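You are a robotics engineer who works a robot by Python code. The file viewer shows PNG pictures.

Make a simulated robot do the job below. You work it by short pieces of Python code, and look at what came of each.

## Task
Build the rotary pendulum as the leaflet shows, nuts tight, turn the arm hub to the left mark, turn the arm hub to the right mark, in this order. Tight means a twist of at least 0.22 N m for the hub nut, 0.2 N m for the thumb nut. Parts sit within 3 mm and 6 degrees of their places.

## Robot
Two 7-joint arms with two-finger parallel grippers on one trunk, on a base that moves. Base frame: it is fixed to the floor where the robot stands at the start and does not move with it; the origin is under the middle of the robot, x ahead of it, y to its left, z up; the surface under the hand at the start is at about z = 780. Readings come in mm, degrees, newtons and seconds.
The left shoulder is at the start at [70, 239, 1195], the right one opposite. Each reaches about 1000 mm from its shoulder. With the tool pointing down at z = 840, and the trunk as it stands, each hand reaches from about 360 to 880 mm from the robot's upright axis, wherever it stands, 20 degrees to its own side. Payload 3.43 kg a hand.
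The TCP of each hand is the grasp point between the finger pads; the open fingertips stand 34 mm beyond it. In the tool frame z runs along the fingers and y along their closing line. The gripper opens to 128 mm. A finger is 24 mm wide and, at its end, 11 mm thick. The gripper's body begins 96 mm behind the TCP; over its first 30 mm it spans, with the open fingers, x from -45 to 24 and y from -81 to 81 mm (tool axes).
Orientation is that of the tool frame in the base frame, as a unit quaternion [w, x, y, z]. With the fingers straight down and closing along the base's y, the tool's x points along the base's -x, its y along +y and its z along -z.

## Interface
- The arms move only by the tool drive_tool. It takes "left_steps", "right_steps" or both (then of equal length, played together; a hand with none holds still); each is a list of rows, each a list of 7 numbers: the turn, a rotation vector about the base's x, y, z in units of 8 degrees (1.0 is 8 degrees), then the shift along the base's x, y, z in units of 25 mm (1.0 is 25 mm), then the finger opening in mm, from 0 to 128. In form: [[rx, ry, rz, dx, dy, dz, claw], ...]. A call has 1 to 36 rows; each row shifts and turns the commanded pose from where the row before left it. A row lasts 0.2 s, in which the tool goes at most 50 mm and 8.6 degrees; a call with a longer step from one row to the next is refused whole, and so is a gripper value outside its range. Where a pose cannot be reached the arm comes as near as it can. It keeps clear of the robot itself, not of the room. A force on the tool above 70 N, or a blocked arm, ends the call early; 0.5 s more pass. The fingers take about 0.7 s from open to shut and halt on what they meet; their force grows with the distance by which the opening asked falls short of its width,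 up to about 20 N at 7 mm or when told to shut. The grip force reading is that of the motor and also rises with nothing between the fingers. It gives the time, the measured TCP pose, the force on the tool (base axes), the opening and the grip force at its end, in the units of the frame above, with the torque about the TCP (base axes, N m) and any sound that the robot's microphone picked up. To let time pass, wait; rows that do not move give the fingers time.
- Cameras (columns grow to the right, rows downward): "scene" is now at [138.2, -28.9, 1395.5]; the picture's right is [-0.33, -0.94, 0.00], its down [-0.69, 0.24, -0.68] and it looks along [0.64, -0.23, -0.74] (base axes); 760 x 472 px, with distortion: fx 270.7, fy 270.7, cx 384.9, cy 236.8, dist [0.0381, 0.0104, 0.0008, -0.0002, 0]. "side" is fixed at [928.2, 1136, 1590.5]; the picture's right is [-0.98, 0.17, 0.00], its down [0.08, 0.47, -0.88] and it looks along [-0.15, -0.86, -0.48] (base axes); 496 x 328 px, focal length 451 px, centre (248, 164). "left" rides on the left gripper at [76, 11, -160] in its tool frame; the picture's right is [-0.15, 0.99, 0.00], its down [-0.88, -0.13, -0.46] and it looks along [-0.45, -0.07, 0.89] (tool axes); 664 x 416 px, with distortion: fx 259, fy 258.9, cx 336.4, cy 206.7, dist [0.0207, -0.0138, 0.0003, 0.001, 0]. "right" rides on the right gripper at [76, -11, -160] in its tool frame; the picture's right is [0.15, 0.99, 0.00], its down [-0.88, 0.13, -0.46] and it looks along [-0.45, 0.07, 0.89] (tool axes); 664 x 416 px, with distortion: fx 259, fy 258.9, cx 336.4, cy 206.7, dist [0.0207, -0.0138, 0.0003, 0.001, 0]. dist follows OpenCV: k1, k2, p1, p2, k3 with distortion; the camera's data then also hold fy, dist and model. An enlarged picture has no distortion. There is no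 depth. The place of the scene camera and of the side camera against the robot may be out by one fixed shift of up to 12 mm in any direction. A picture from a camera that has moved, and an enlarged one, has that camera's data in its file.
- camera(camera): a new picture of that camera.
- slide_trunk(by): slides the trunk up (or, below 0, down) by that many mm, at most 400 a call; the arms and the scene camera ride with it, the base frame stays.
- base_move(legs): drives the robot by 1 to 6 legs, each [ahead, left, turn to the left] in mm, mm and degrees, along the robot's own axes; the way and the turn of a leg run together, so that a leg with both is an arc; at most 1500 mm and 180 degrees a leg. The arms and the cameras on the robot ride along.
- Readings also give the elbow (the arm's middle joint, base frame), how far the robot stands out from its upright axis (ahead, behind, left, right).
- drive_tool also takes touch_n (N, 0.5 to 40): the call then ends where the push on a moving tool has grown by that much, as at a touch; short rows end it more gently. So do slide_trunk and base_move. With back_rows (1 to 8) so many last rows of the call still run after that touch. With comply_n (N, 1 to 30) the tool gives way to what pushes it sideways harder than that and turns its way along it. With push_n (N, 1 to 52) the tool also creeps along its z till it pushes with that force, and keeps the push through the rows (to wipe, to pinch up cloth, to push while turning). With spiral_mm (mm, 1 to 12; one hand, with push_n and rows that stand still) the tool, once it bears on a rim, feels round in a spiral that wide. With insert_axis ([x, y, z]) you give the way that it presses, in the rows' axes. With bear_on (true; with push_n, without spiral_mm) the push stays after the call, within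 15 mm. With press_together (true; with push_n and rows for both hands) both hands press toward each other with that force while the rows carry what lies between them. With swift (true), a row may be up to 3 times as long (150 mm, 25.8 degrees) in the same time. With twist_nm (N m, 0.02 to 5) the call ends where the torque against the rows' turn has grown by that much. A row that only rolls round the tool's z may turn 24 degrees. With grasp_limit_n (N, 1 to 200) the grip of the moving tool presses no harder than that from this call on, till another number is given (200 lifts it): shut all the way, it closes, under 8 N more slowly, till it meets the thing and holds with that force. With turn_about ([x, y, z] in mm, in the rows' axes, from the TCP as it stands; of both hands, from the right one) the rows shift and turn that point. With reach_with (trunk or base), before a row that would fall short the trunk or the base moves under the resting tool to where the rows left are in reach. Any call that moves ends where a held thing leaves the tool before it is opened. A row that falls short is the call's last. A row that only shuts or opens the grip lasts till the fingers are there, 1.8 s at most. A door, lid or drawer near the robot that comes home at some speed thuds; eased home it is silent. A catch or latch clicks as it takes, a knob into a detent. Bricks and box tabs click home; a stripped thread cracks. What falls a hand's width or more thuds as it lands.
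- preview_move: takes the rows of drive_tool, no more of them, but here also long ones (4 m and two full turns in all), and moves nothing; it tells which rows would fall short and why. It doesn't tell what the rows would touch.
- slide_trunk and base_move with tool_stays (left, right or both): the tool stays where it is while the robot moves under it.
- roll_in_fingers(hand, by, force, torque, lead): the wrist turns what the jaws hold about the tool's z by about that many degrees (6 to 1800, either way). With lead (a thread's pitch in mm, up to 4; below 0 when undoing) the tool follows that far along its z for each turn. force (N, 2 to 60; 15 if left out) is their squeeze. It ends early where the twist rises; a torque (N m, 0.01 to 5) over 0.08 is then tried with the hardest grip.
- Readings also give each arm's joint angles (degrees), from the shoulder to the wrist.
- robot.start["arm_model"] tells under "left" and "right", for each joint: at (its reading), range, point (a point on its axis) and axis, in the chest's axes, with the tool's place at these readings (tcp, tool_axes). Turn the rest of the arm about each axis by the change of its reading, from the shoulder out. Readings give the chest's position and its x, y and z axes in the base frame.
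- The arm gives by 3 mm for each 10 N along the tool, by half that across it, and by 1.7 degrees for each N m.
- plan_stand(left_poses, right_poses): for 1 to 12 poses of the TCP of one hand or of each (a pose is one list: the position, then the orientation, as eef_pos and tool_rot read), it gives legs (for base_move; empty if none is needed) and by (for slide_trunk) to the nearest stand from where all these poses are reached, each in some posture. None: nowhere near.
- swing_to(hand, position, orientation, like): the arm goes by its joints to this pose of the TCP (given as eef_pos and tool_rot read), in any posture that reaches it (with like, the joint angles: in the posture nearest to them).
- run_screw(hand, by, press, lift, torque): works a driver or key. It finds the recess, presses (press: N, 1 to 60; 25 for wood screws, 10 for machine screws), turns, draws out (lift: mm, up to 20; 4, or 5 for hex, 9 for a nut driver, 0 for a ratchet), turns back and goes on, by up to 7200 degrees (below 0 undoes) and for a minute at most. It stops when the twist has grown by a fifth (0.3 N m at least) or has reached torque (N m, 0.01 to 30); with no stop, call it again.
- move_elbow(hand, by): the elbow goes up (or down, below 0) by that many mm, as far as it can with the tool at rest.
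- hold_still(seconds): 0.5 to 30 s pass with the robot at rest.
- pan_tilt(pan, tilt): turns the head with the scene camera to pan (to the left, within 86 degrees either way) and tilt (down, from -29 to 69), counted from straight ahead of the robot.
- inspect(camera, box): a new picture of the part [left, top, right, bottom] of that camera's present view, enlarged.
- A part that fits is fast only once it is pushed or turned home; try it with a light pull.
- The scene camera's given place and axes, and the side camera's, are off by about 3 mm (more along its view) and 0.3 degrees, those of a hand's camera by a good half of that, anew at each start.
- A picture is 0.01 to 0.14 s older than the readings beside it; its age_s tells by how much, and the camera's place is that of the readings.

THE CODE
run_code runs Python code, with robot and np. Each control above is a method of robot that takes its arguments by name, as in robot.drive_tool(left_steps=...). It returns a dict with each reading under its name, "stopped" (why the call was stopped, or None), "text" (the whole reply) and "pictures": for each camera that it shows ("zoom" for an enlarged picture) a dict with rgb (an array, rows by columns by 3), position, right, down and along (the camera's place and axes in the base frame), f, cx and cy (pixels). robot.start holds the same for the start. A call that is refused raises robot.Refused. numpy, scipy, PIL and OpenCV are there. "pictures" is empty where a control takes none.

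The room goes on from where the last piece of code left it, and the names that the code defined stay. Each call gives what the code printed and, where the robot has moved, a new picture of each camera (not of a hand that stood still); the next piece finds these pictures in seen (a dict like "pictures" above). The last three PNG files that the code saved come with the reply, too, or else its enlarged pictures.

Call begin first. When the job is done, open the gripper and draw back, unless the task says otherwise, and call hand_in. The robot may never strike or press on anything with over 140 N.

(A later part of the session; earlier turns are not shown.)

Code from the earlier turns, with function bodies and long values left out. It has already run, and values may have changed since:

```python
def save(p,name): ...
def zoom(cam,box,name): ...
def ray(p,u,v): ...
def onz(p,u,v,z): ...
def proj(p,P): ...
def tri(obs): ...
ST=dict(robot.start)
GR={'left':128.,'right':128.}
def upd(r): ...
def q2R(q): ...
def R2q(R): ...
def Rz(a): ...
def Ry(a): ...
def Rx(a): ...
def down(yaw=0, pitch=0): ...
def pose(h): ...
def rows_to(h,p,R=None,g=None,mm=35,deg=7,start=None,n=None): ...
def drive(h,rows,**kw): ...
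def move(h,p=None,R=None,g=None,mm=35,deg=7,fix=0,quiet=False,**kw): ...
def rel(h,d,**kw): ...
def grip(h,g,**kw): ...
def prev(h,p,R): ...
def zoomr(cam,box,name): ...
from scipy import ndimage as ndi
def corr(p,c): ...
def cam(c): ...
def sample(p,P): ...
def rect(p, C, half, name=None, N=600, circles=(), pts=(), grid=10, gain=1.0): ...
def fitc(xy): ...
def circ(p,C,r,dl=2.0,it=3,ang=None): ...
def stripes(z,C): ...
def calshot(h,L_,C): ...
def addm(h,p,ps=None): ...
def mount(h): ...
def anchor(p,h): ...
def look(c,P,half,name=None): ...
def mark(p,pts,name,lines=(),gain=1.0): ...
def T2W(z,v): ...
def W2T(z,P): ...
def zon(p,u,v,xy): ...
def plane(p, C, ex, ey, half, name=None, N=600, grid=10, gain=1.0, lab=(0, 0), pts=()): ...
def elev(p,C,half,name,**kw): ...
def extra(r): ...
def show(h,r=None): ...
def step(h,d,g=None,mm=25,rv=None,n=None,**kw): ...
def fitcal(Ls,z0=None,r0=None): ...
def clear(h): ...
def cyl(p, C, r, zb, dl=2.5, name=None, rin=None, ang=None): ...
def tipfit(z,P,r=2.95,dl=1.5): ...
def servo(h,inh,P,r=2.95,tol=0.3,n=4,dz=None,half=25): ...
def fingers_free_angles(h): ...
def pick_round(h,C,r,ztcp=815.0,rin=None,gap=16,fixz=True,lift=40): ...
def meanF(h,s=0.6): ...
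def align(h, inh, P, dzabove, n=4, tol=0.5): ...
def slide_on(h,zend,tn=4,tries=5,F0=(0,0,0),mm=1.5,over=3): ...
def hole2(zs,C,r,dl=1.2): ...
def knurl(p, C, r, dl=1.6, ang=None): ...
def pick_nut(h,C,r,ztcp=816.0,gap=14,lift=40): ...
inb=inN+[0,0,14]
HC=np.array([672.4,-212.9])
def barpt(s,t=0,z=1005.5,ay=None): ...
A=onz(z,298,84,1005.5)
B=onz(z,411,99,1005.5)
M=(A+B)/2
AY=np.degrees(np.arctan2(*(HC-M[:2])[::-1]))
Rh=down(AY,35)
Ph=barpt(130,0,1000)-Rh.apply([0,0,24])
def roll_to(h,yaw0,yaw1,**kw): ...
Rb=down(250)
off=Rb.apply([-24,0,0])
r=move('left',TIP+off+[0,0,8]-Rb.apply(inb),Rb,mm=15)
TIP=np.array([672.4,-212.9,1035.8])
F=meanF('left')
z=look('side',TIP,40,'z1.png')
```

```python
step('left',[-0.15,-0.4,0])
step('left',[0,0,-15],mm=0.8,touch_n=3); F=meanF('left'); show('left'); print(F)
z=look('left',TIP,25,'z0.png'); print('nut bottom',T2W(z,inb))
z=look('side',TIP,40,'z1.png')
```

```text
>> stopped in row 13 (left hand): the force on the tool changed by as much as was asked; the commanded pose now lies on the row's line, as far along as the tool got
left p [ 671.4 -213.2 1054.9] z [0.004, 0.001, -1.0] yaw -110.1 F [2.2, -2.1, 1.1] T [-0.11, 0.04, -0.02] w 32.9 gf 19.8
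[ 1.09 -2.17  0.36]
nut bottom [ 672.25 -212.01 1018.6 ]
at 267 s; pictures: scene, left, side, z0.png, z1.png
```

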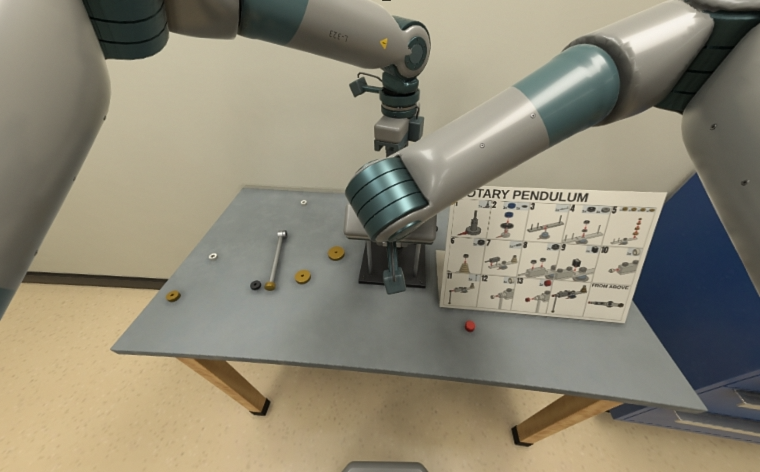

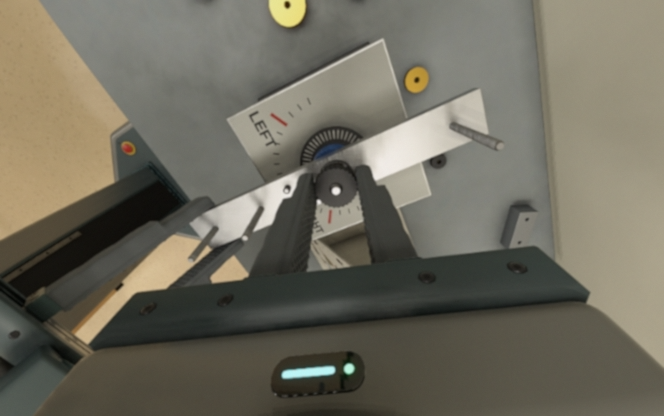

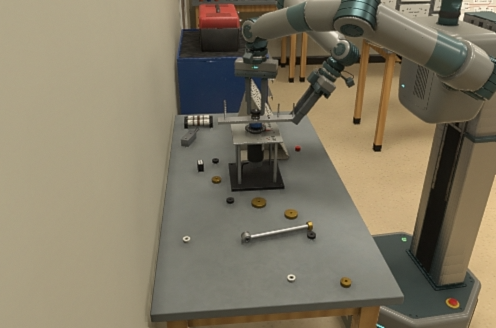

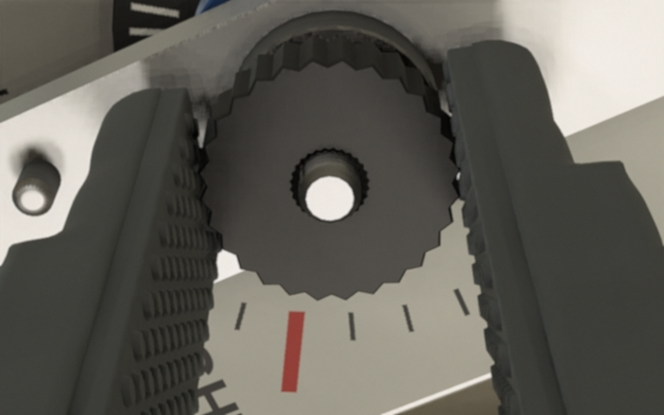

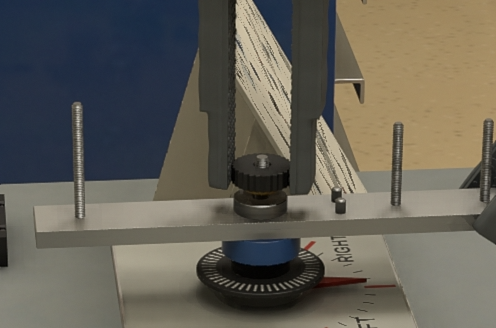

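```python
def relax(h,n=3,tol=0.8,F0=(0,0,0)):
    for i in range(n):
        F=meanF(h)-F0; print('  F',F)
        if np.linalg.norm(F[:2])<tol: break
        d=F[:2]*0.2; 
        if np.linalg.norm(d)>1: d/=np.linalg.norm(d)
        step(h,[d[0],d[1],0])
relax('left')
step('left',[0,0,-4],mm=0.5,touch_n=5); F=meanF('left'); show('left'); print(F)
z=look('left',TIP,25); print('nut bottom',T2W(z,inb))
rows=[[0,0,-10/8,0,0,0,0]]*27
r=drive('left',rows,push_n=3,twist_nm=0.15); show('left'); show('right')
z=look('left',TIP,25,'z0.png'); print('nut bottom',T2W(z,inb))
z=look('side',TIP,40,'z1.png')
```

```text
F [ 1.91 -2.24  0.23]
  F [ 1.73 -2.36  0.08]
  F [-0.4  -0.08  0.02]
   >> stopped in row 7 (left hand): the force on the tool changed by as much as was asked; the commanded pose now lies on the row's line, as far along as the tool got
left p [ 671.4 -213.3 1054.9] z [0.005, 0.003, -1.0] yaw -110.1 F [-1.1, 0.6, -0.9] T [-0.03, 0.04, -0.06] w 32.9 gf 19.9
[-0.68  1.35  0.28]
nut bottom [ 672.31 -213.34 1018.25]
left p [ 672.9 -213.2 1052.8] z [-0.003, 0.007, -1.0] yaw -20.1 F [-0.6, 1.6, 3.1] T [0.0, -0.05, 0.04] w 32.9 gf 19.6
right p [ 530.2 -202.5 1020.4] z [0.576, -0.04, -0.816] yaw -4.4 F [0.2, -1.0, 0.7] T [0.0, 0.02, 0.02] w 37.9 gf 0.0
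nut bottom [ 672.48 -212.7  1017.13]
at 278 s; pictures: scene, left, side, z0.png, z1.png
```

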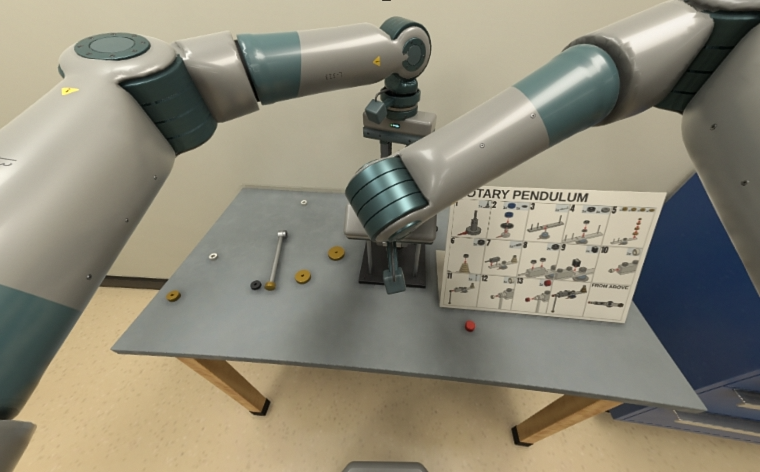

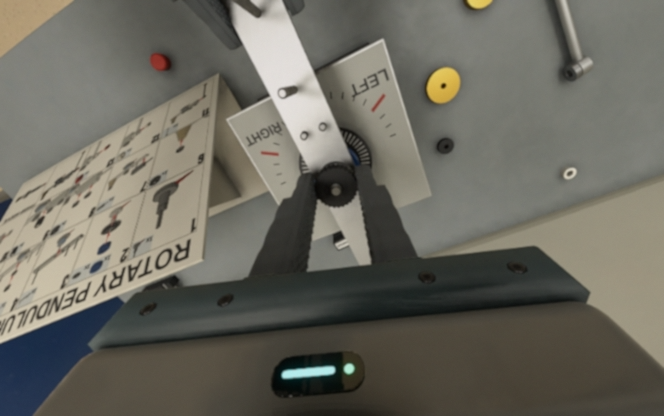

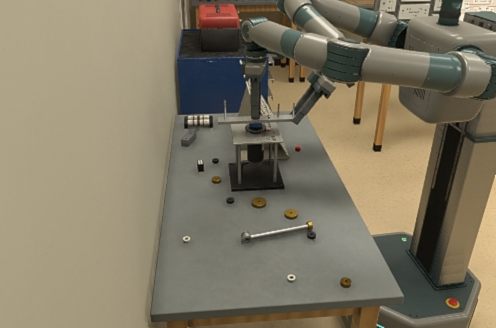

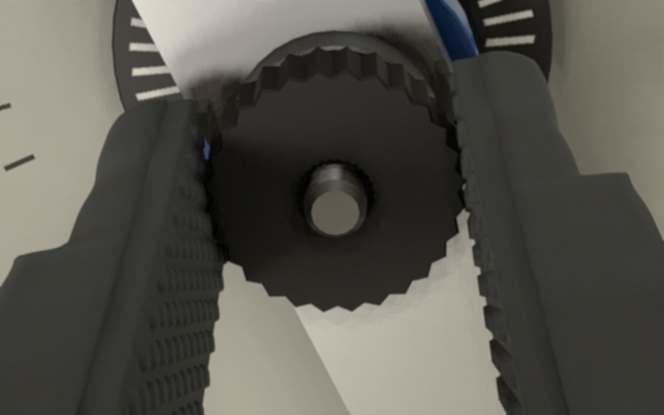

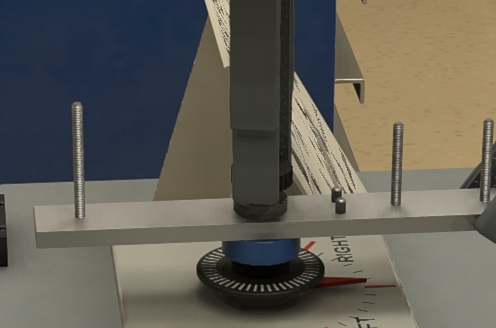

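```python
r=upd(robot.roll_in_fingers(hand='left',by=540,force=15,torque=0.3,lead=1.25)); print(r['text'])
GR['left']=ST['left_gripper_width']
z=look('left',TIP,25,'z0.png')
z=look('side',TIP,40,'z1.png')
```

```text
time: 313.5
left_eef_pos: [671.9, -212.4, 1051.3]
left_tool_rot: [-0.002, 0.174, 0.985, 0.003]
left_wrist_force: [-0.7, 0.1, -0.3]
left_mean force: [0.65, 0.14, 0.1]
left_torque: [0.06, -0.02, -0.02]
left_gripper_width: 51.1
left_finger_force: 0.0
left_joint angles: [96.5, 8.5, -85.4, 74.5, -85.3, 97.3, -133.5]
left_elbow: [503.0, 81.9, 1245.6]
right_eef_pos: [530.3, -202.5, 1020.3]
right_tool_rot: [0.303, 0.037, 0.952, -0.009]
right_wrist_force: [0.3, -0.2, 0.3]
right_mean force: [-0.13, -0.26, -0.2]
right_torque: [0.01, 0.01, 0.01]
right_gripper_width: 37.9
right_finger_force: 0.0
right_joint angles: [109.9, 13.1, -106.0, 130.1, -113.1, 87.3, -56.2]
right_elbow: [481.2, -497.6, 1332.8]
trunk travel left (down, up): [-675.0, 265.0]
robot x, y, heading: [7.2, -190.8, 0.0]
stands out: [715.0, 299.0, 343.0, 387.0]
chest position: [13.6, -191.4, 1196.0]
chest axes: [[1.0, -0.0001, -0.0046], [0.0001, 1.0, 0.0001], [0.0046, -0.0001, 1.0]]
head pan, tilt: [0.0, 45.0]
fingers rolled: 540.0
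strokes: 4
at 314 s; pictures: scene, left, side, z0.png, z1.png
```

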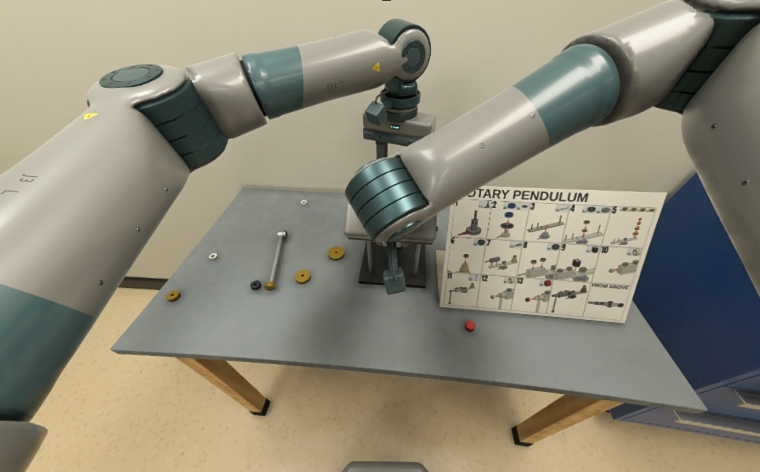

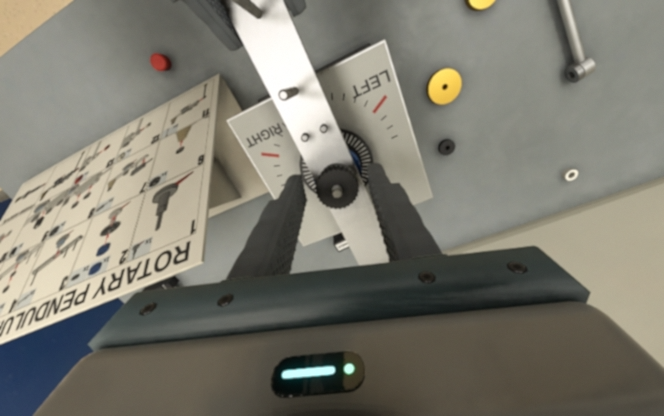

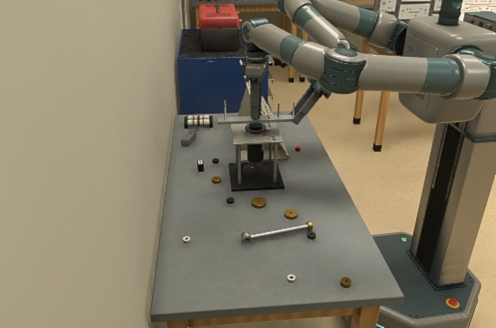

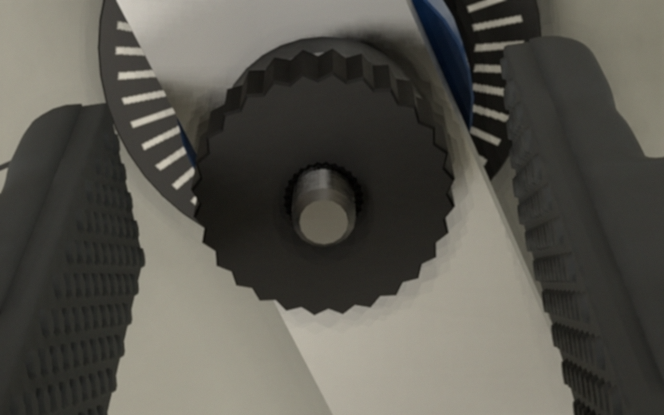

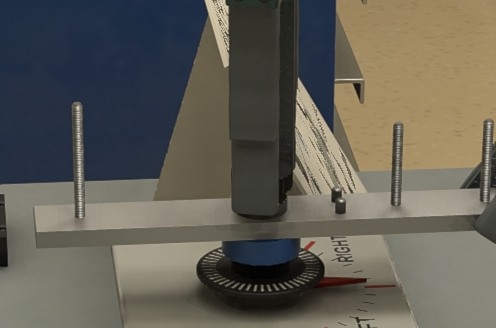

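```python
def nut_h(z,tip,ztop,r,rt=2.95):
    Ct,r1,e=circ(z,tip,rt,1.2)
    C,r2,e2=knurl(z,[Ct[0],Ct[1],ztop],r,dl=2.0)
    uv=proj(z,C); P=zon(z,uv[0],uv[1],Ct[:2]); print('  tip',Ct,r1,'nut top',P,r2); return P[2]
nut_h(z,TIP,1029,16.1)
r=upd(robot.roll_in_fingers(hand='left',by=900,force=15,torque=0.3,lead=1.25)); extra(r); show('left'); show('right')
GR['left']=ST['left_gripper_width']
z=look('left',TIP,25,'z0.png'); nut_h(z,TIP,1027.5,16.1)
```

```text
tip [ 672.81 -212.6  1035.8 ] 3.02 nut top [ 671.77 -212.4  1028.82] 16.39
   >> fingers rolled: 629.0 | strokes: 6 | stopped: it turns too hard, or the strokes slip, at about 0.24 N m
left p [ 671.9 -213.3 1047. ] z [0.005, 0.007, -1.0] yaw 59.3 F [-0.3, -0.1, -0.5] T [0.01, 0.01, 0.0] w 50.3 gf 0.0
right p [ 530.4 -202.5 1020.3] z [0.576, -0.04, -0.816] yaw -4.4 F [-0.7, 0.0, 0.4] T [-0.02, -0.01, -0.03] w 37.9 gf 0.1
  tip [ 672.43 -212.96 1035.8 ] 2.97 nut top [ 672.45 -212.97 1026.32] 16.07
at 367 s; pictures: scene, left, side, z0.png
```

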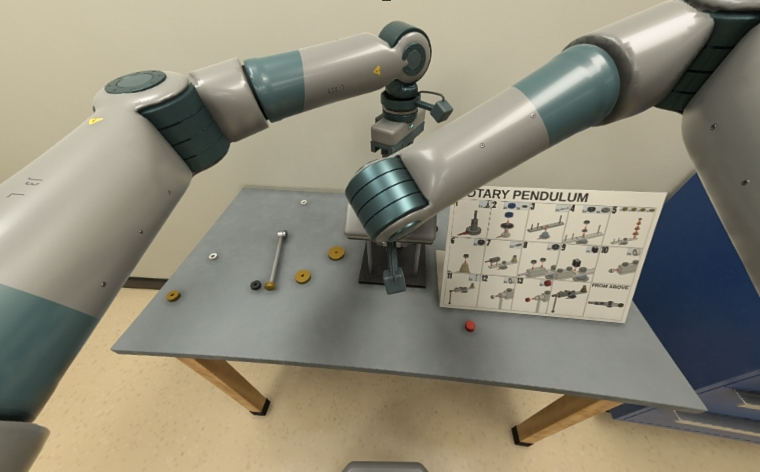

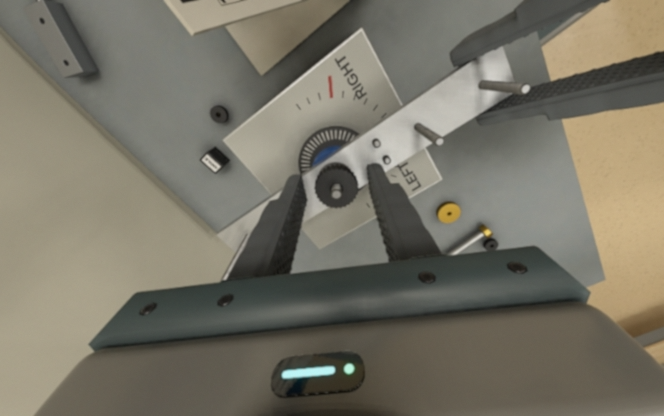

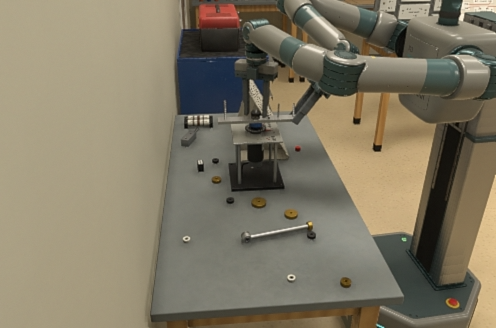

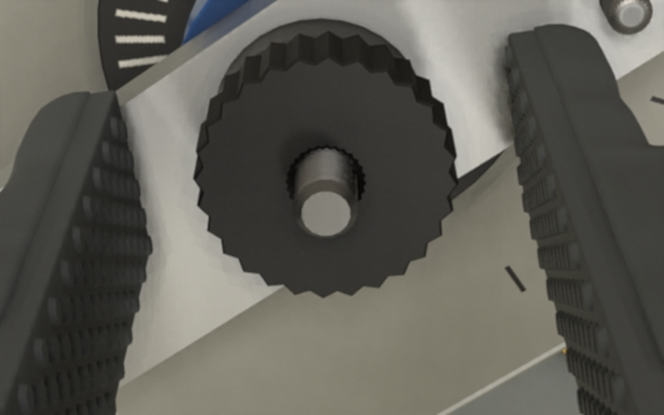

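```python
def meanT(h,n=4):
    T=[];F=[];F2=[]; o='right' if h=='left' else 'left'
    for i in range(n):
        upd(robot.hold_still(seconds=0.5)); T.append(ST[h+'_torque']); F.append(ST[h+'_mean force']); F2.append(ST[o+'_mean force'])
    return np.mean(T,0),np.mean(F,0),np.mean(F2,0)
def tighten(h,target=0.31,stepdeg=2,maxdeg=40,n=3):
    tot=0; best=0
    while tot<maxdeg:
        drive(h,[[0,0,-stepdeg/8,0,0,0,0]]); tot+=stepdeg
        T,F,F2=meanT(h,n); print('  %d deg Tz %.3f'%(tot,T[2]),'F',F,'other',F2,'w',ST[h+'_gripper_width']); best=max(best,abs(T[2]))
        if abs(T[2])>=target: break
    return best
step('left',[0,0,1.5]); grip('left',0); print(meanT('left'))
tighten('left',0.31,2,24)
z=look('left',TIP,25,'z0.png')
```

```text
left p [ 672.2 -215.3 1049.6] z [0.005, 0.007, -1.0] yaw 59.3 F [-0.4, -0.1, -0.1] T [0.05, -0.03, 0.0] w 32.6 gf 20.5
(array([ 0.  , -0.03, -0.02]), array([0.2 , 0.17, 0.28]), array([-0.22, -0.31,  0.09]))
  2 deg Tz 0.093 F [-1.5   0.38 -0.06] other [0.04 0.44 0.07] w 32.6
  4 deg Tz 0.137 F [-1.85  0.7  -0.17] other [ 0.16  0.39 -0.12] w 32.6
  6 deg Tz 0.110 F [-1.24  0.5   0.11] other [0.51 0.62 0.05] w 32.6
  8 deg Tz 0.133 F [-0.52 -0.07 -0.01] other [-0.13  0.79  0.25] w 32.6
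  10 deg Tz 0.123 F [-1.04 -0.24  0.24] other [ 0.12  0.56 -0.  ] w 32.6
  12 deg Tz 0.123 F [-1.44  0.66  0.14] other [ 0.15  0.54 -0.02] w 32.6
  14 deg Tz 0.123 F [-0.59  0.41  0.15] other [-0.19  0.4   0.01] w 32.6
  16 deg Tz 0.163 F [-1.55  0.16  0.28] other [ 0.45  0.74 -0.2 ] w 32.6
  18 deg Tz 0.150 F [-1.37 -2.28 -0.05] other [-0.06  1.   -0.31] w 32.6
  20 deg Tz 0.143 F [-1.17 -2.68 -0.24] other [ 0.32  0.78 -0.15] w 32.6
  22 deg Tz 0.147 F [-1.28 -2.84 -0.02] other [ 0.17  0.83 -0.13] w 32.6
  24 deg Tz 0.127 F [-1.19 -2.9  -0.09] other [0.01 0.81 0.11] w 32.6
at 395 s; pictures: scene, left, side, z0.png
```

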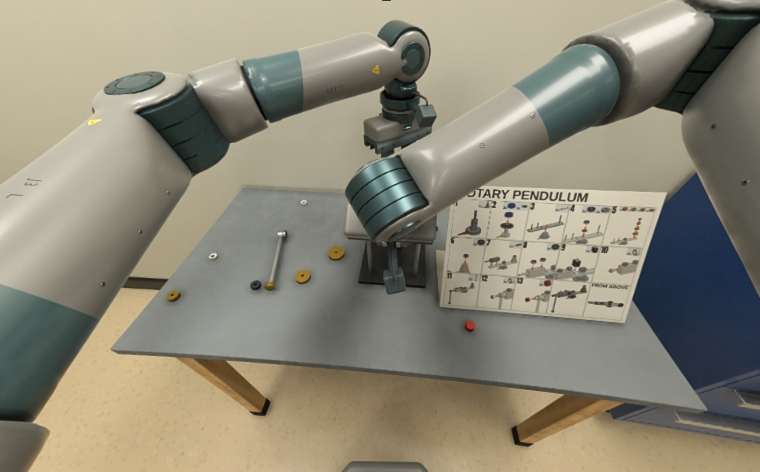

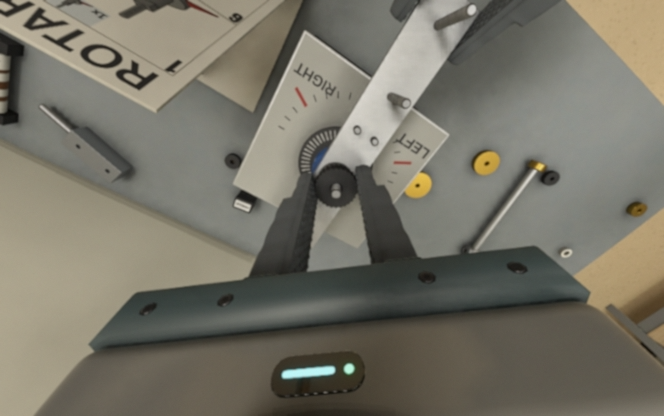

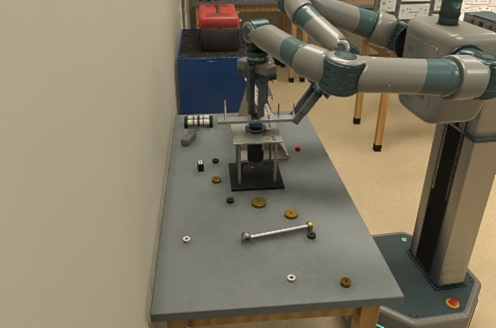

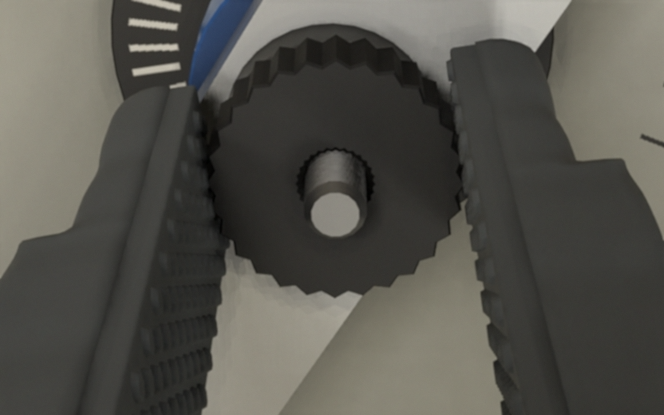

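```python
def phase(z,C,r,N=28):
    C,r,e=knurl(z,C,r)
    yaw=np.degrees(np.arctan2(*z['Rt'].apply([-1,0,0])[1::-1]))
    a=np.radians(yaw+np.arange(-50,50,0.25)); U=np.stack([np.cos(a),np.sin(a),0*a],1)
    t=np.arange(-1.2,1.2,0.04)
    im=np.log(sample(z,C+U[:,None,:]*(r+t)[None,:,None])+8)
    g=np.linalg.norm(ndi.gaussian_filter1d(im,2,axis=1,order=1),axis=2); rr=t[g.argmax(1)]; rr=rr-rr.mean()
    w=np.hanning(len(a)); Ns=np.arange(16,44); sp=[abs((w*rr*np.exp(-1j*n*a)).sum()) for n in Ns]
    ph=-np.angle((w*rr*np.exp(-1j*N*a)).sum())/N
    return round(float(np.degrees(ph)),2),int(Ns[np.argmax(sp)]),round(float(yaw),1)
NT=[TIP[0],TIP[1],1026.5]
print(phase(z,NT,16.1))
for i in range(4):
    r=drive('left',[[0,0,-3/8,0,0,0,0]]); T0=ST['left_torque']
    z=look('left',TIP,25); print(phase(z,NT,16.1),T0,ST['right_wrist_force'])
    T,F,F2=meanT('left',2); print('    ',T,F,F2)
```

```text
(1.16, 28, 35.7)
(-1.67, 28, 32.9) [0.03, 0.01, 0.23] [0.2, 0.6, -0.7]
     [0.01 0.   0.12] [-1.67 -0.32  0.22] [0.13 0.77 0.09]
(-4.45, 28, 29.8) [-0.04, -0.03, 0.24] [-0.2, 0.7, 0.1]
     [-0.01  0.    0.13] [-1.3   0.43  0.12] [-0.08  0.92  0.23]
(5.82, 28, 27.1) [0.01, -0.01, 0.29] [0.9, 1.2, 0.3]
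     [0.01 0.01 0.17] [-1.42  0.39 -0.13] [0.37 0.77 0.04]
(2.59, 28, 23.8) [-0.03, 0.04, 0.26] [0.2, 1.0, -0.5]
     [-0.01  0.    0.15] [-1.42  0.36  0.13] [0.02 0.87 0.  ]
at 402 s; pictures: scene, left, side, 571_zoom.png, 576_zoom.png, 581_zoom.png
```

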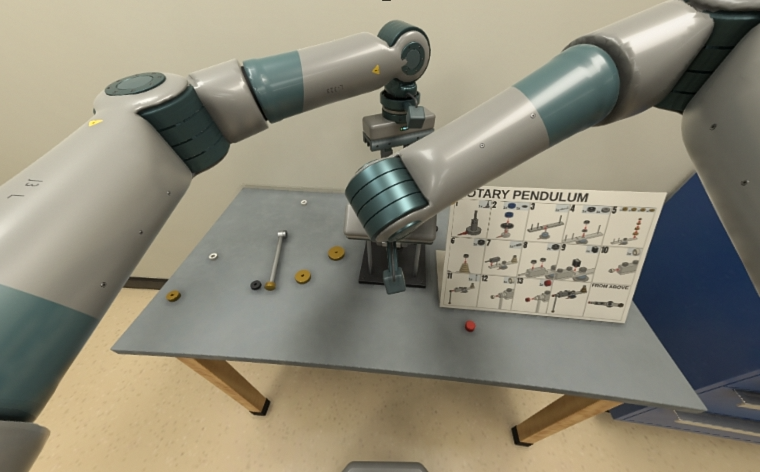

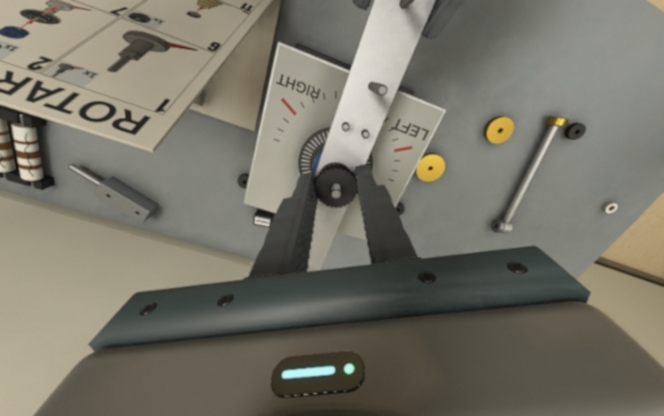

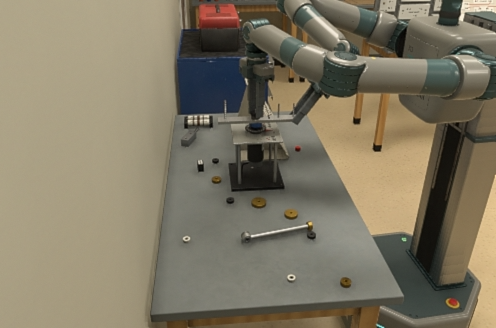

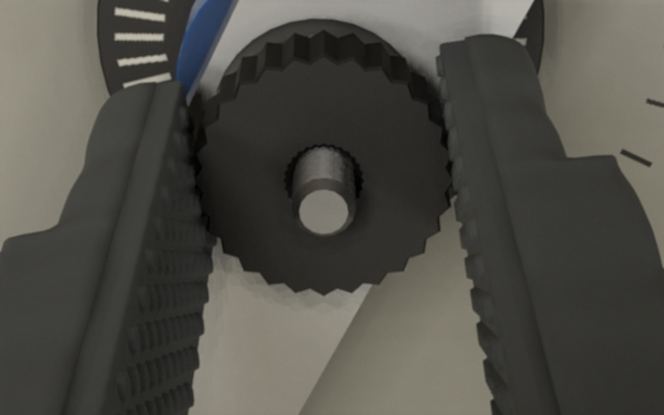

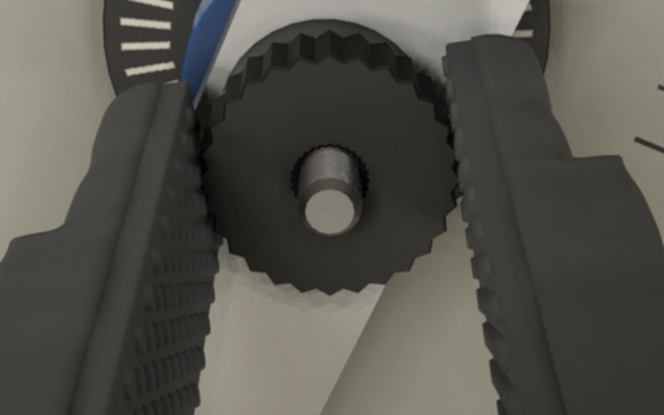

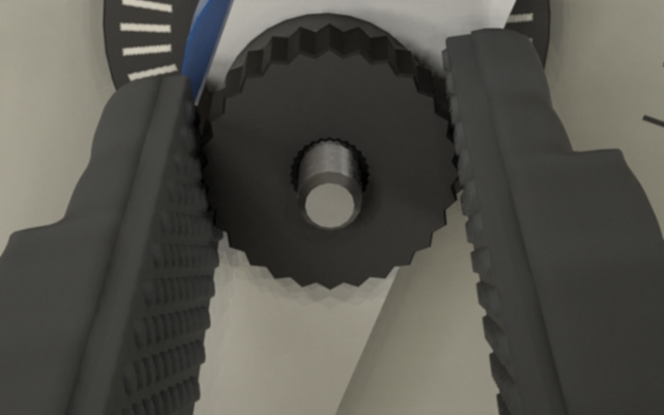

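```python
for i in range(10):
    r=drive('left',[[0,0,-2/8,0,0,0,0]]*3); T0=ST['left_torque'][2]; Fr=ST['right_wrist_force']
    z=look('left',TIP,25); ph=phase(z,NT,16.1)
    T,F,F2=meanT('left',3); print(ph,'rel %.1f'%((ph[0]-ph[2])%12.857),'T0',T0,'rest %.3f'%T[2],F,F2)
    if T[2]>0.26 or T0>0.42: break
save(z,'z0.png')
```

```text
(-3.14, 28, 17.8) rel 4.8 T0 0.25 rest 0.160 [-1.38  0.4   0.27] [ 0.1   0.91 -0.15]
(4.1, 28, 12.0) rel 5.0 T0 0.24 rest 0.160 [-1.2   0.37  0.19] [ 0.01  0.7  -0.35]
(0.5, 28, 6.1) rel 7.3 T0 0.3 rest 0.147 [ 0.09  0.25 -0.01] [ 0.05  0.74 -0.24]
(-0.51, 28, -0.2) rel 12.5 T0 0.22 rest 0.127 [-0.89  0.57  1.21] [ 0.19  0.54 -0.57]
(-1.48, 28, -6.4) rel 4.9 T0 0.17 rest 0.110 [-1.32  2.6   0.47] [ 0.02  0.44 -0.33]
(-5.11, 28, -12.1) rel 7.0 T0 0.3 rest 0.167 [-0.38 -0.16  0.6 ] [-0.13  1.28 -0.22]
(3.3, 28, -17.9) rel 8.3 T0 0.32 rest 0.150 [-1.37  0.86  0.07] [ 0.22  1.15 -0.44]
(-2.49, 28, -23.9) rel 8.6 T0 0.32 rest 0.157 [-1.6   0.8   0.22] [ 0.45  1.12 -0.2 ]
(6.03, 28, -29.7) rel 10.0 T0 0.4 rest 0.367 [-1.02  2.6   0.03] [-0.02  0.65  0.08]
at 424 s; pictures: scene, left, side, z0.png
```

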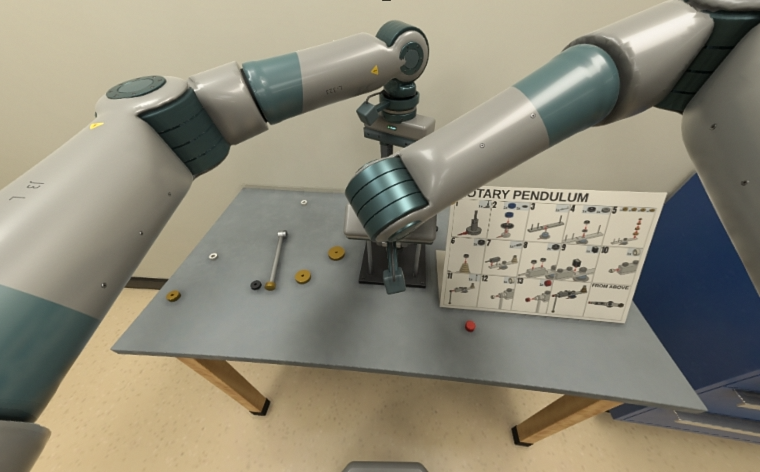

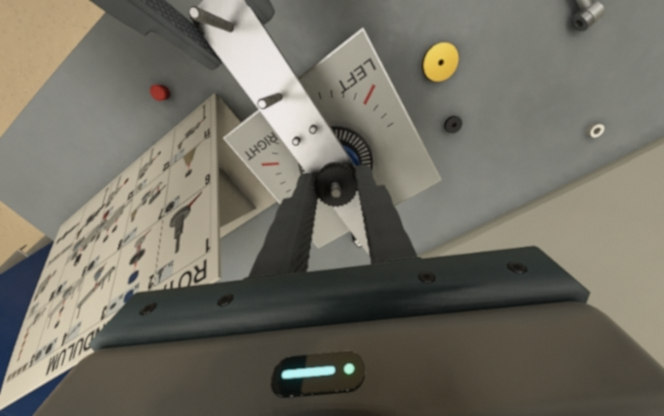

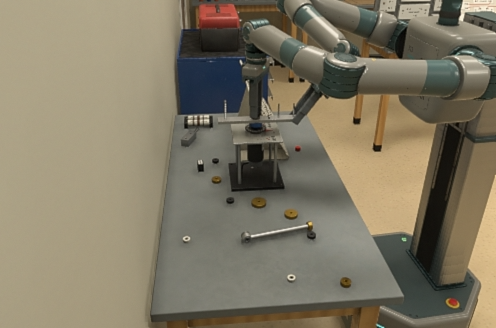

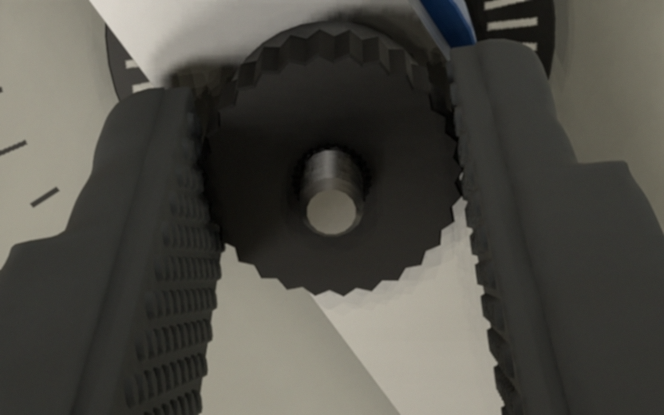

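```python
r=upd(robot.hold_still(seconds=3)); print(r['text'])
print(meanT('left',3))
z=look('side',[620,-210,1120],170,'z0.png')
z=look('left',[640,-210,1005],110,'z1.png')
```

```text
time: 427.4
left_eef_pos: [673.8, -212.4, 1049.4]
left_tool_rot: [0.001, 0.26, 0.966, -0.006]
left_wrist_force: [-0.3, 2.9, 0.6]
left_mean force: [-0.48, 2.69, 0.04]
left_torque: [-0.02, 0.15, 0.24]
left_gripper_width: 32.6
left_finger_force: 20.0
left_joint angles: [94.8, 8.8, -82.7, 74.9, -87.6, 98.2, -143.4]
left_elbow: [505.3, 82.3, 1233.4]
right_eef_pos: [529.8, -201.7, 1021.4]
right_tool_rot: [0.303, 0.037, 0.952, -0.009]
right_wrist_force: [0.3, 0.6, 1.3]
right_mean force: [0.0, 0.51, -0.05]
right_torque: [0.0, -0.01, -0.01]
right_gripper_width: 37.8
right_finger_force: 0.2
right_joint angles: [109.9, 13.1, -106.0, 130.1, -113.1, 87.3, -56.2]
right_elbow: [481.2, -497.6, 1332.8]
trunk travel left (down, up): [-675.0, 265.0]
robot x, y, heading: [7.3, -190.8, 0.0]
stands out: [718.0, 299.0, 348.0, 386.0]
chest position: [14.0, -190.5, 1194.7]
chest axes: [[1.0, 0.0, -0.0046], [0.0, 1.0, -0.0004], [0.0046, 0.0004, 1.0]]
head pan, tilt: [0.0, 45.0]
(array([-0.08,  0.18,  0.2 ]), array([-0.3 ,  3.  ,  0.12]), array([ 0.1 ,  0.13, -0.02]))
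at 429 s; pictures: scene, side, z0.png, z1.png
```

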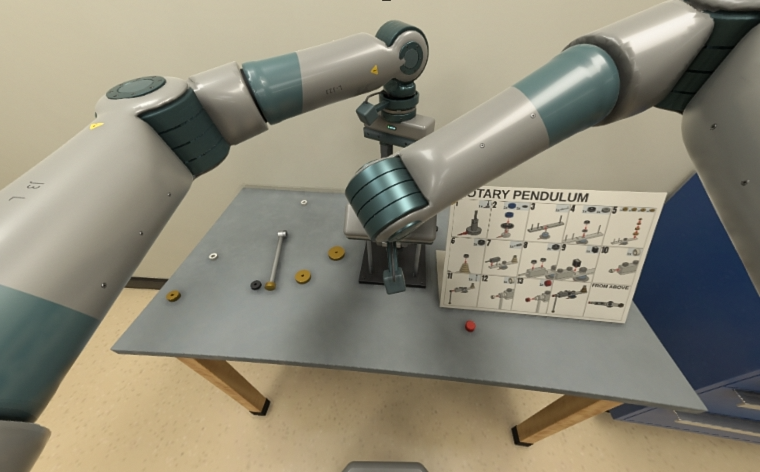

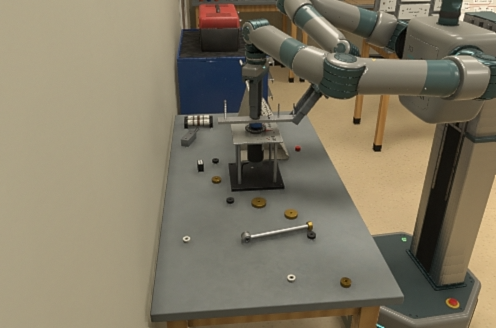

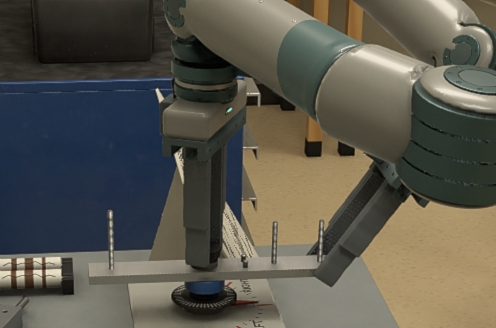

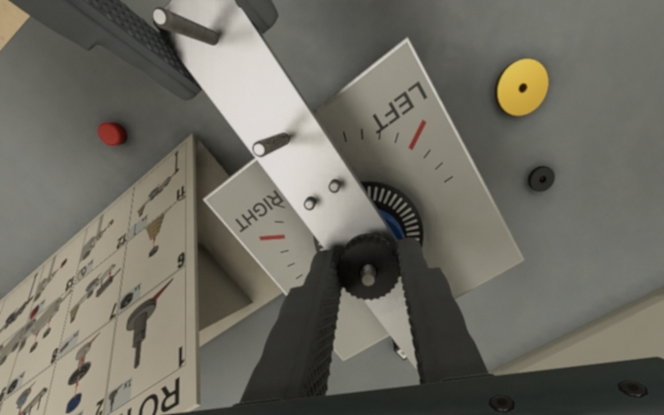

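```python
def recenter(h,tip,zt,r,ztcp,rt=2.95):
    for i in range(3):
        z=look(h,tip,25); Ct,r1,e=circ(z,tip,rt,1.5)
        ax=z['Rt'].apply([0,0,1]); H=z['tcp']+ax*(z['tcp'][2]-(zt-6)); d=np.r_[Ct[:2]-H[:2],ztcp-z['tcp'][2]]
        print('  centre off',d,r1,e)
        if np.linalg.norm(d[:2])<0.4 and abs(d[2])<1: break
        if np.linalg.norm(d)>4: print('DOUBT'); break
        step(h,0.75*d)
    return z
grip('left',44); roll_to('left',-30,90); move('left',None,down(90),quiet=True)
z=recenter('left',TIP,1026.5,16.1,1049)
ph=phase(z,NT,16.1); print(ph)
grip('left',0)
for i in range(6):
    r=drive('left',[[0,0,-1.5/8,0,0,0,0]]*2); T0=ST['left_torque'][2]; Fr=ST['right_wrist_force']
    z=look('left',TIP,25); ph=phase(z,NT,16.1)
    T,F,F2=meanT('left',3); print(ph,'rel %.1f'%((ph[0]-ph[2])%12.857),'T0',T0,'rest',T,F,F2)
    if T[2]>0.28 or T0>0.42: break
save(z,'z0.png')
```

```text
left p [ 671.3 -213.5 1049.6] z [0.009, -0.011, -1.0] yaw -30.6 F [-0.2, -0.6, 0.6] T [0.01, -0.02, 0.03] w 43.6 gf 0.1
  centre off [-0.03 -0.04 -0.44] 2.98 0.003
(5.84, 28, 89.6)
left p [ 673.  -212.8 1049.5] z [-0.003, -0.003, -1.0] yaw 89.6 F [-0.7, -0.6, 0.3] T [-0.01, 0.04, 0.01] w 33.0 gf 20.6
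(5.34, 28, 87.1) rel 8.2 T0 0.21 rest [-0.01 -0.02  0.17] [ 2.1  -0.46  1.13] [ 0.01  0.14 -0.07]
(5.35, 28, 84.3) rel 11.0 T0 0.31 rest [0.02 0.01 0.2 ] [-1.16  0.1   0.86] [0.3  0.14 0.01]
(5.3, 28, 81.7) rel 0.7 T0 0.35 rest [-0.01 -0.05  0.3 ] [-1.6   0.3   0.45] [ 0.05  0.27 -0.32]
at 439 s; pictures: scene, left, side, z0.png
```

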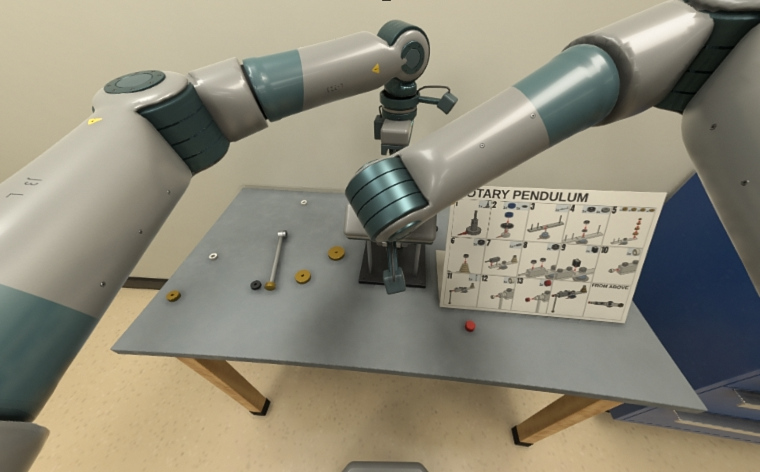

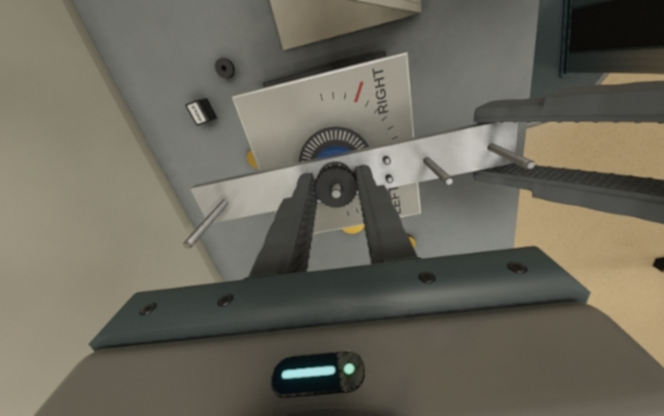

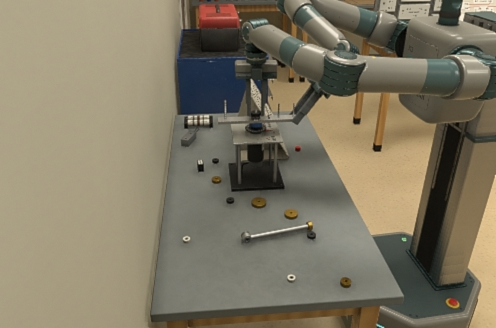

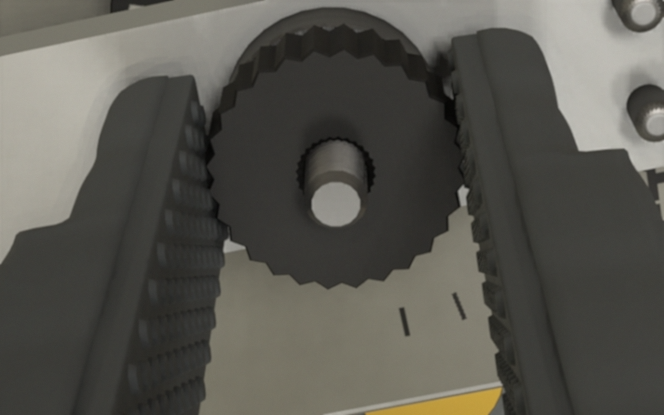

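```python
drive('left',[[0,0,1.0/8,0,0,0,0]]); grip('left',50); step('left',[0,0,100],mm=15)
grip('right',60); step('right',-Rh.apply([0,0,110]),mm=15)
move('right',[480,-470,1190],down(0),quiet=True)
move('left',[560,60,1140],down(0),g=80,quiet=True)
r=upd(robot.base_move(legs=[[120,0,0]])); extra(r); print(ST['robot x, y, heading'])
move('left',[640,20,930],down(0))
zC=look('left',[690,-44,792],35); _=rect(zC,[690,-44,792],35,'z0.png')
zB=look('left',[606,36,792],35); _=rect(zB,[606,36,792],35,'z1.png')
zn1=look('left',[578,153,792],35); _=rect(zn1,[578,153,793],35,'z2.png',gain=1.5)
```

```text
left p [ 670.7 -213.2 1049.8] z [-0.002, -0.001, -1.0] yaw 81.6 F [-0.8, 0.1, 0.6] T [-0.02, -0.01, 0.0] w 50.2 gf 0.0
right p [ 529.4 -203.1 1020.6] z [0.575, -0.042, -0.817] yaw -4.5 F [0.3, -0.2, -0.4] T [0.03, -0.03, 0.02] w 59.4 gf 0.1
[127.8, -188.1, -0.2]
left p [640.8  19.8 928. ] z [-0.004, 0.0, -1.0] yaw -0.1 F [0.0, 0.2, -0.5] T [-0.02, -0.06, 0.0] w 79.4 gf 0.0
at 455 s; pictures: scene, right, left, side, z0.png, z1.png, z2.png
```

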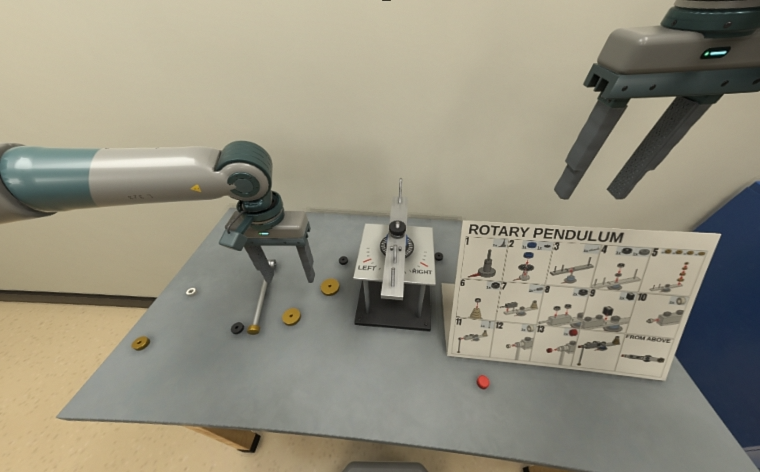

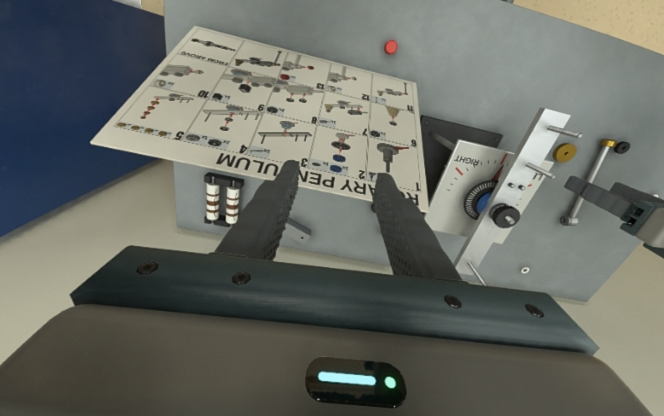

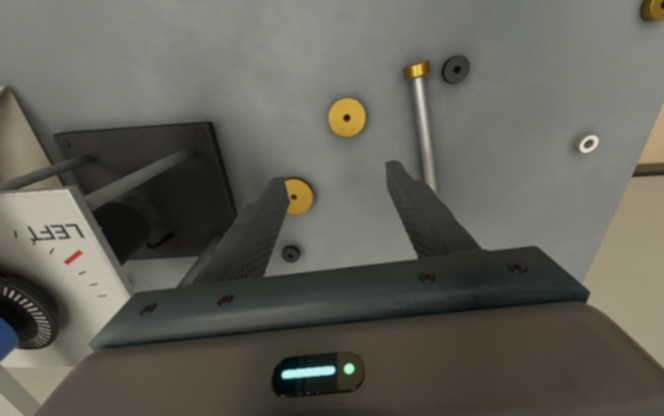

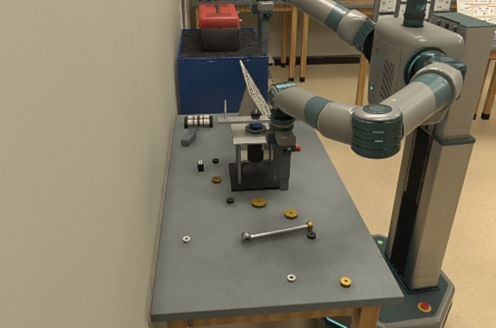

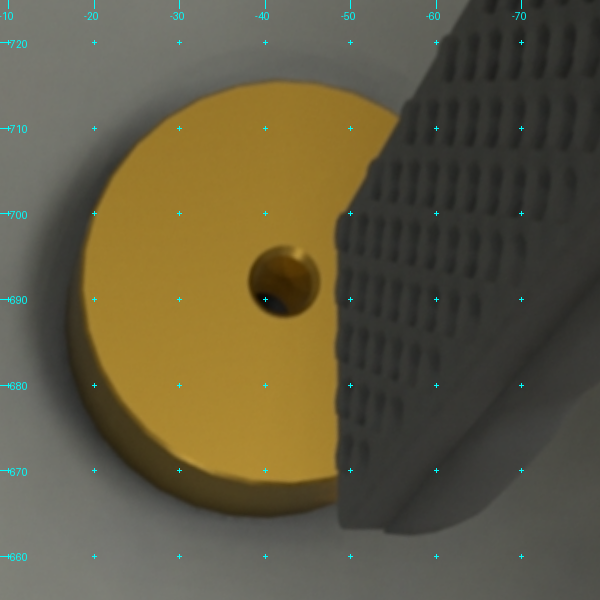

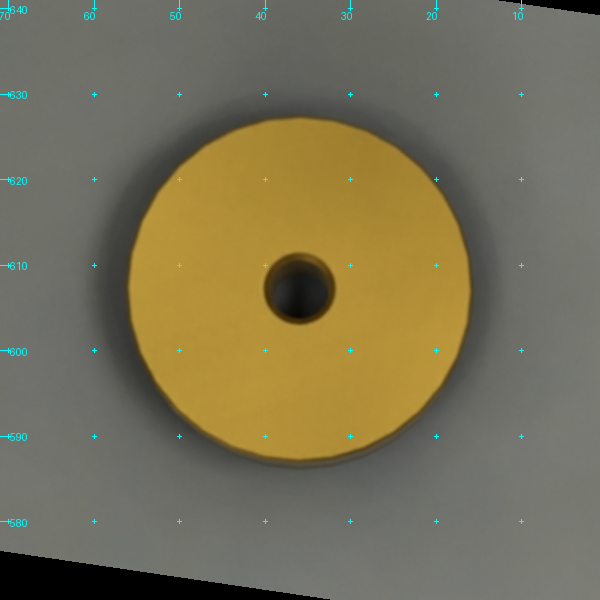

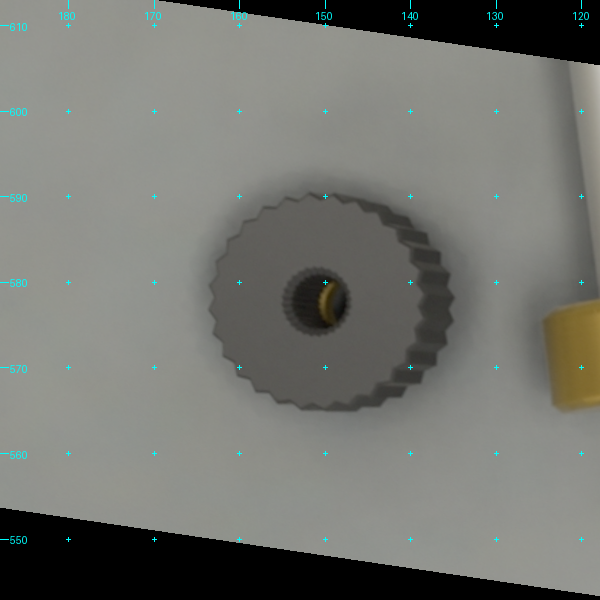

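```python
move('left',[660,40,960],down(0),quiet=True)
roll_to('left',0,270); move('left',[692,-30,870],down(270),g=76)
z=look('left',[692,-42,792],35); print(cyl(z,[692,-42.2,792],23.4,780))
inh=pick_round('left',[692,-42.2,792],23.4,ztcp=816,rin=4.15)
```

```text
left p [691.8 -29.1 869.4] z [0.003, -0.0, -1.0] yaw -90.1 F [-0.3, -0.7, 0.0] T [0.02, -0.03, 0.0] w 75.6 gf 0.0
(array([693.88, -42.77, 792.9 ]), 23.29, 0.049)
  seen [693.9  -43.12 792.  ] 23.39 0.025 tcp [691.73 -29.9  869.09]
  seen [693.61 -43.25 792.  ] 23.41 0.041 tcp [694.62 -42.54 837.92]
  seen [692.91 -42.35 792.  ] 23.32 0.044 tcp [693.01 -43.94 821.37]
left p [691.6 -42.5 816.8] z [-0.001, 0.004, -1.0] yaw -90.1 F [-0.4, 0.4, -0.6] T [-0.05, -0.01, 0.01] w 62.6 gf 0.0
left p [691.4 -42.2 816.7] z [-0.003, 0.003, -1.0] yaw -90.1 F [-0.2, 0.3, -0.1] T [-0.02, -0.03, 0.0] w 47.2 gf 20.1
  held [690.59 -42.3  792.  ] 23.34 0.023 inh [-0.39  0.02 24.22]
  hole [690.58 -42.29 792.  ] 4.19 0.0 [-0.39  0.01 24.22]
at 467 s; pictures: scene, left, side, z0.png
```

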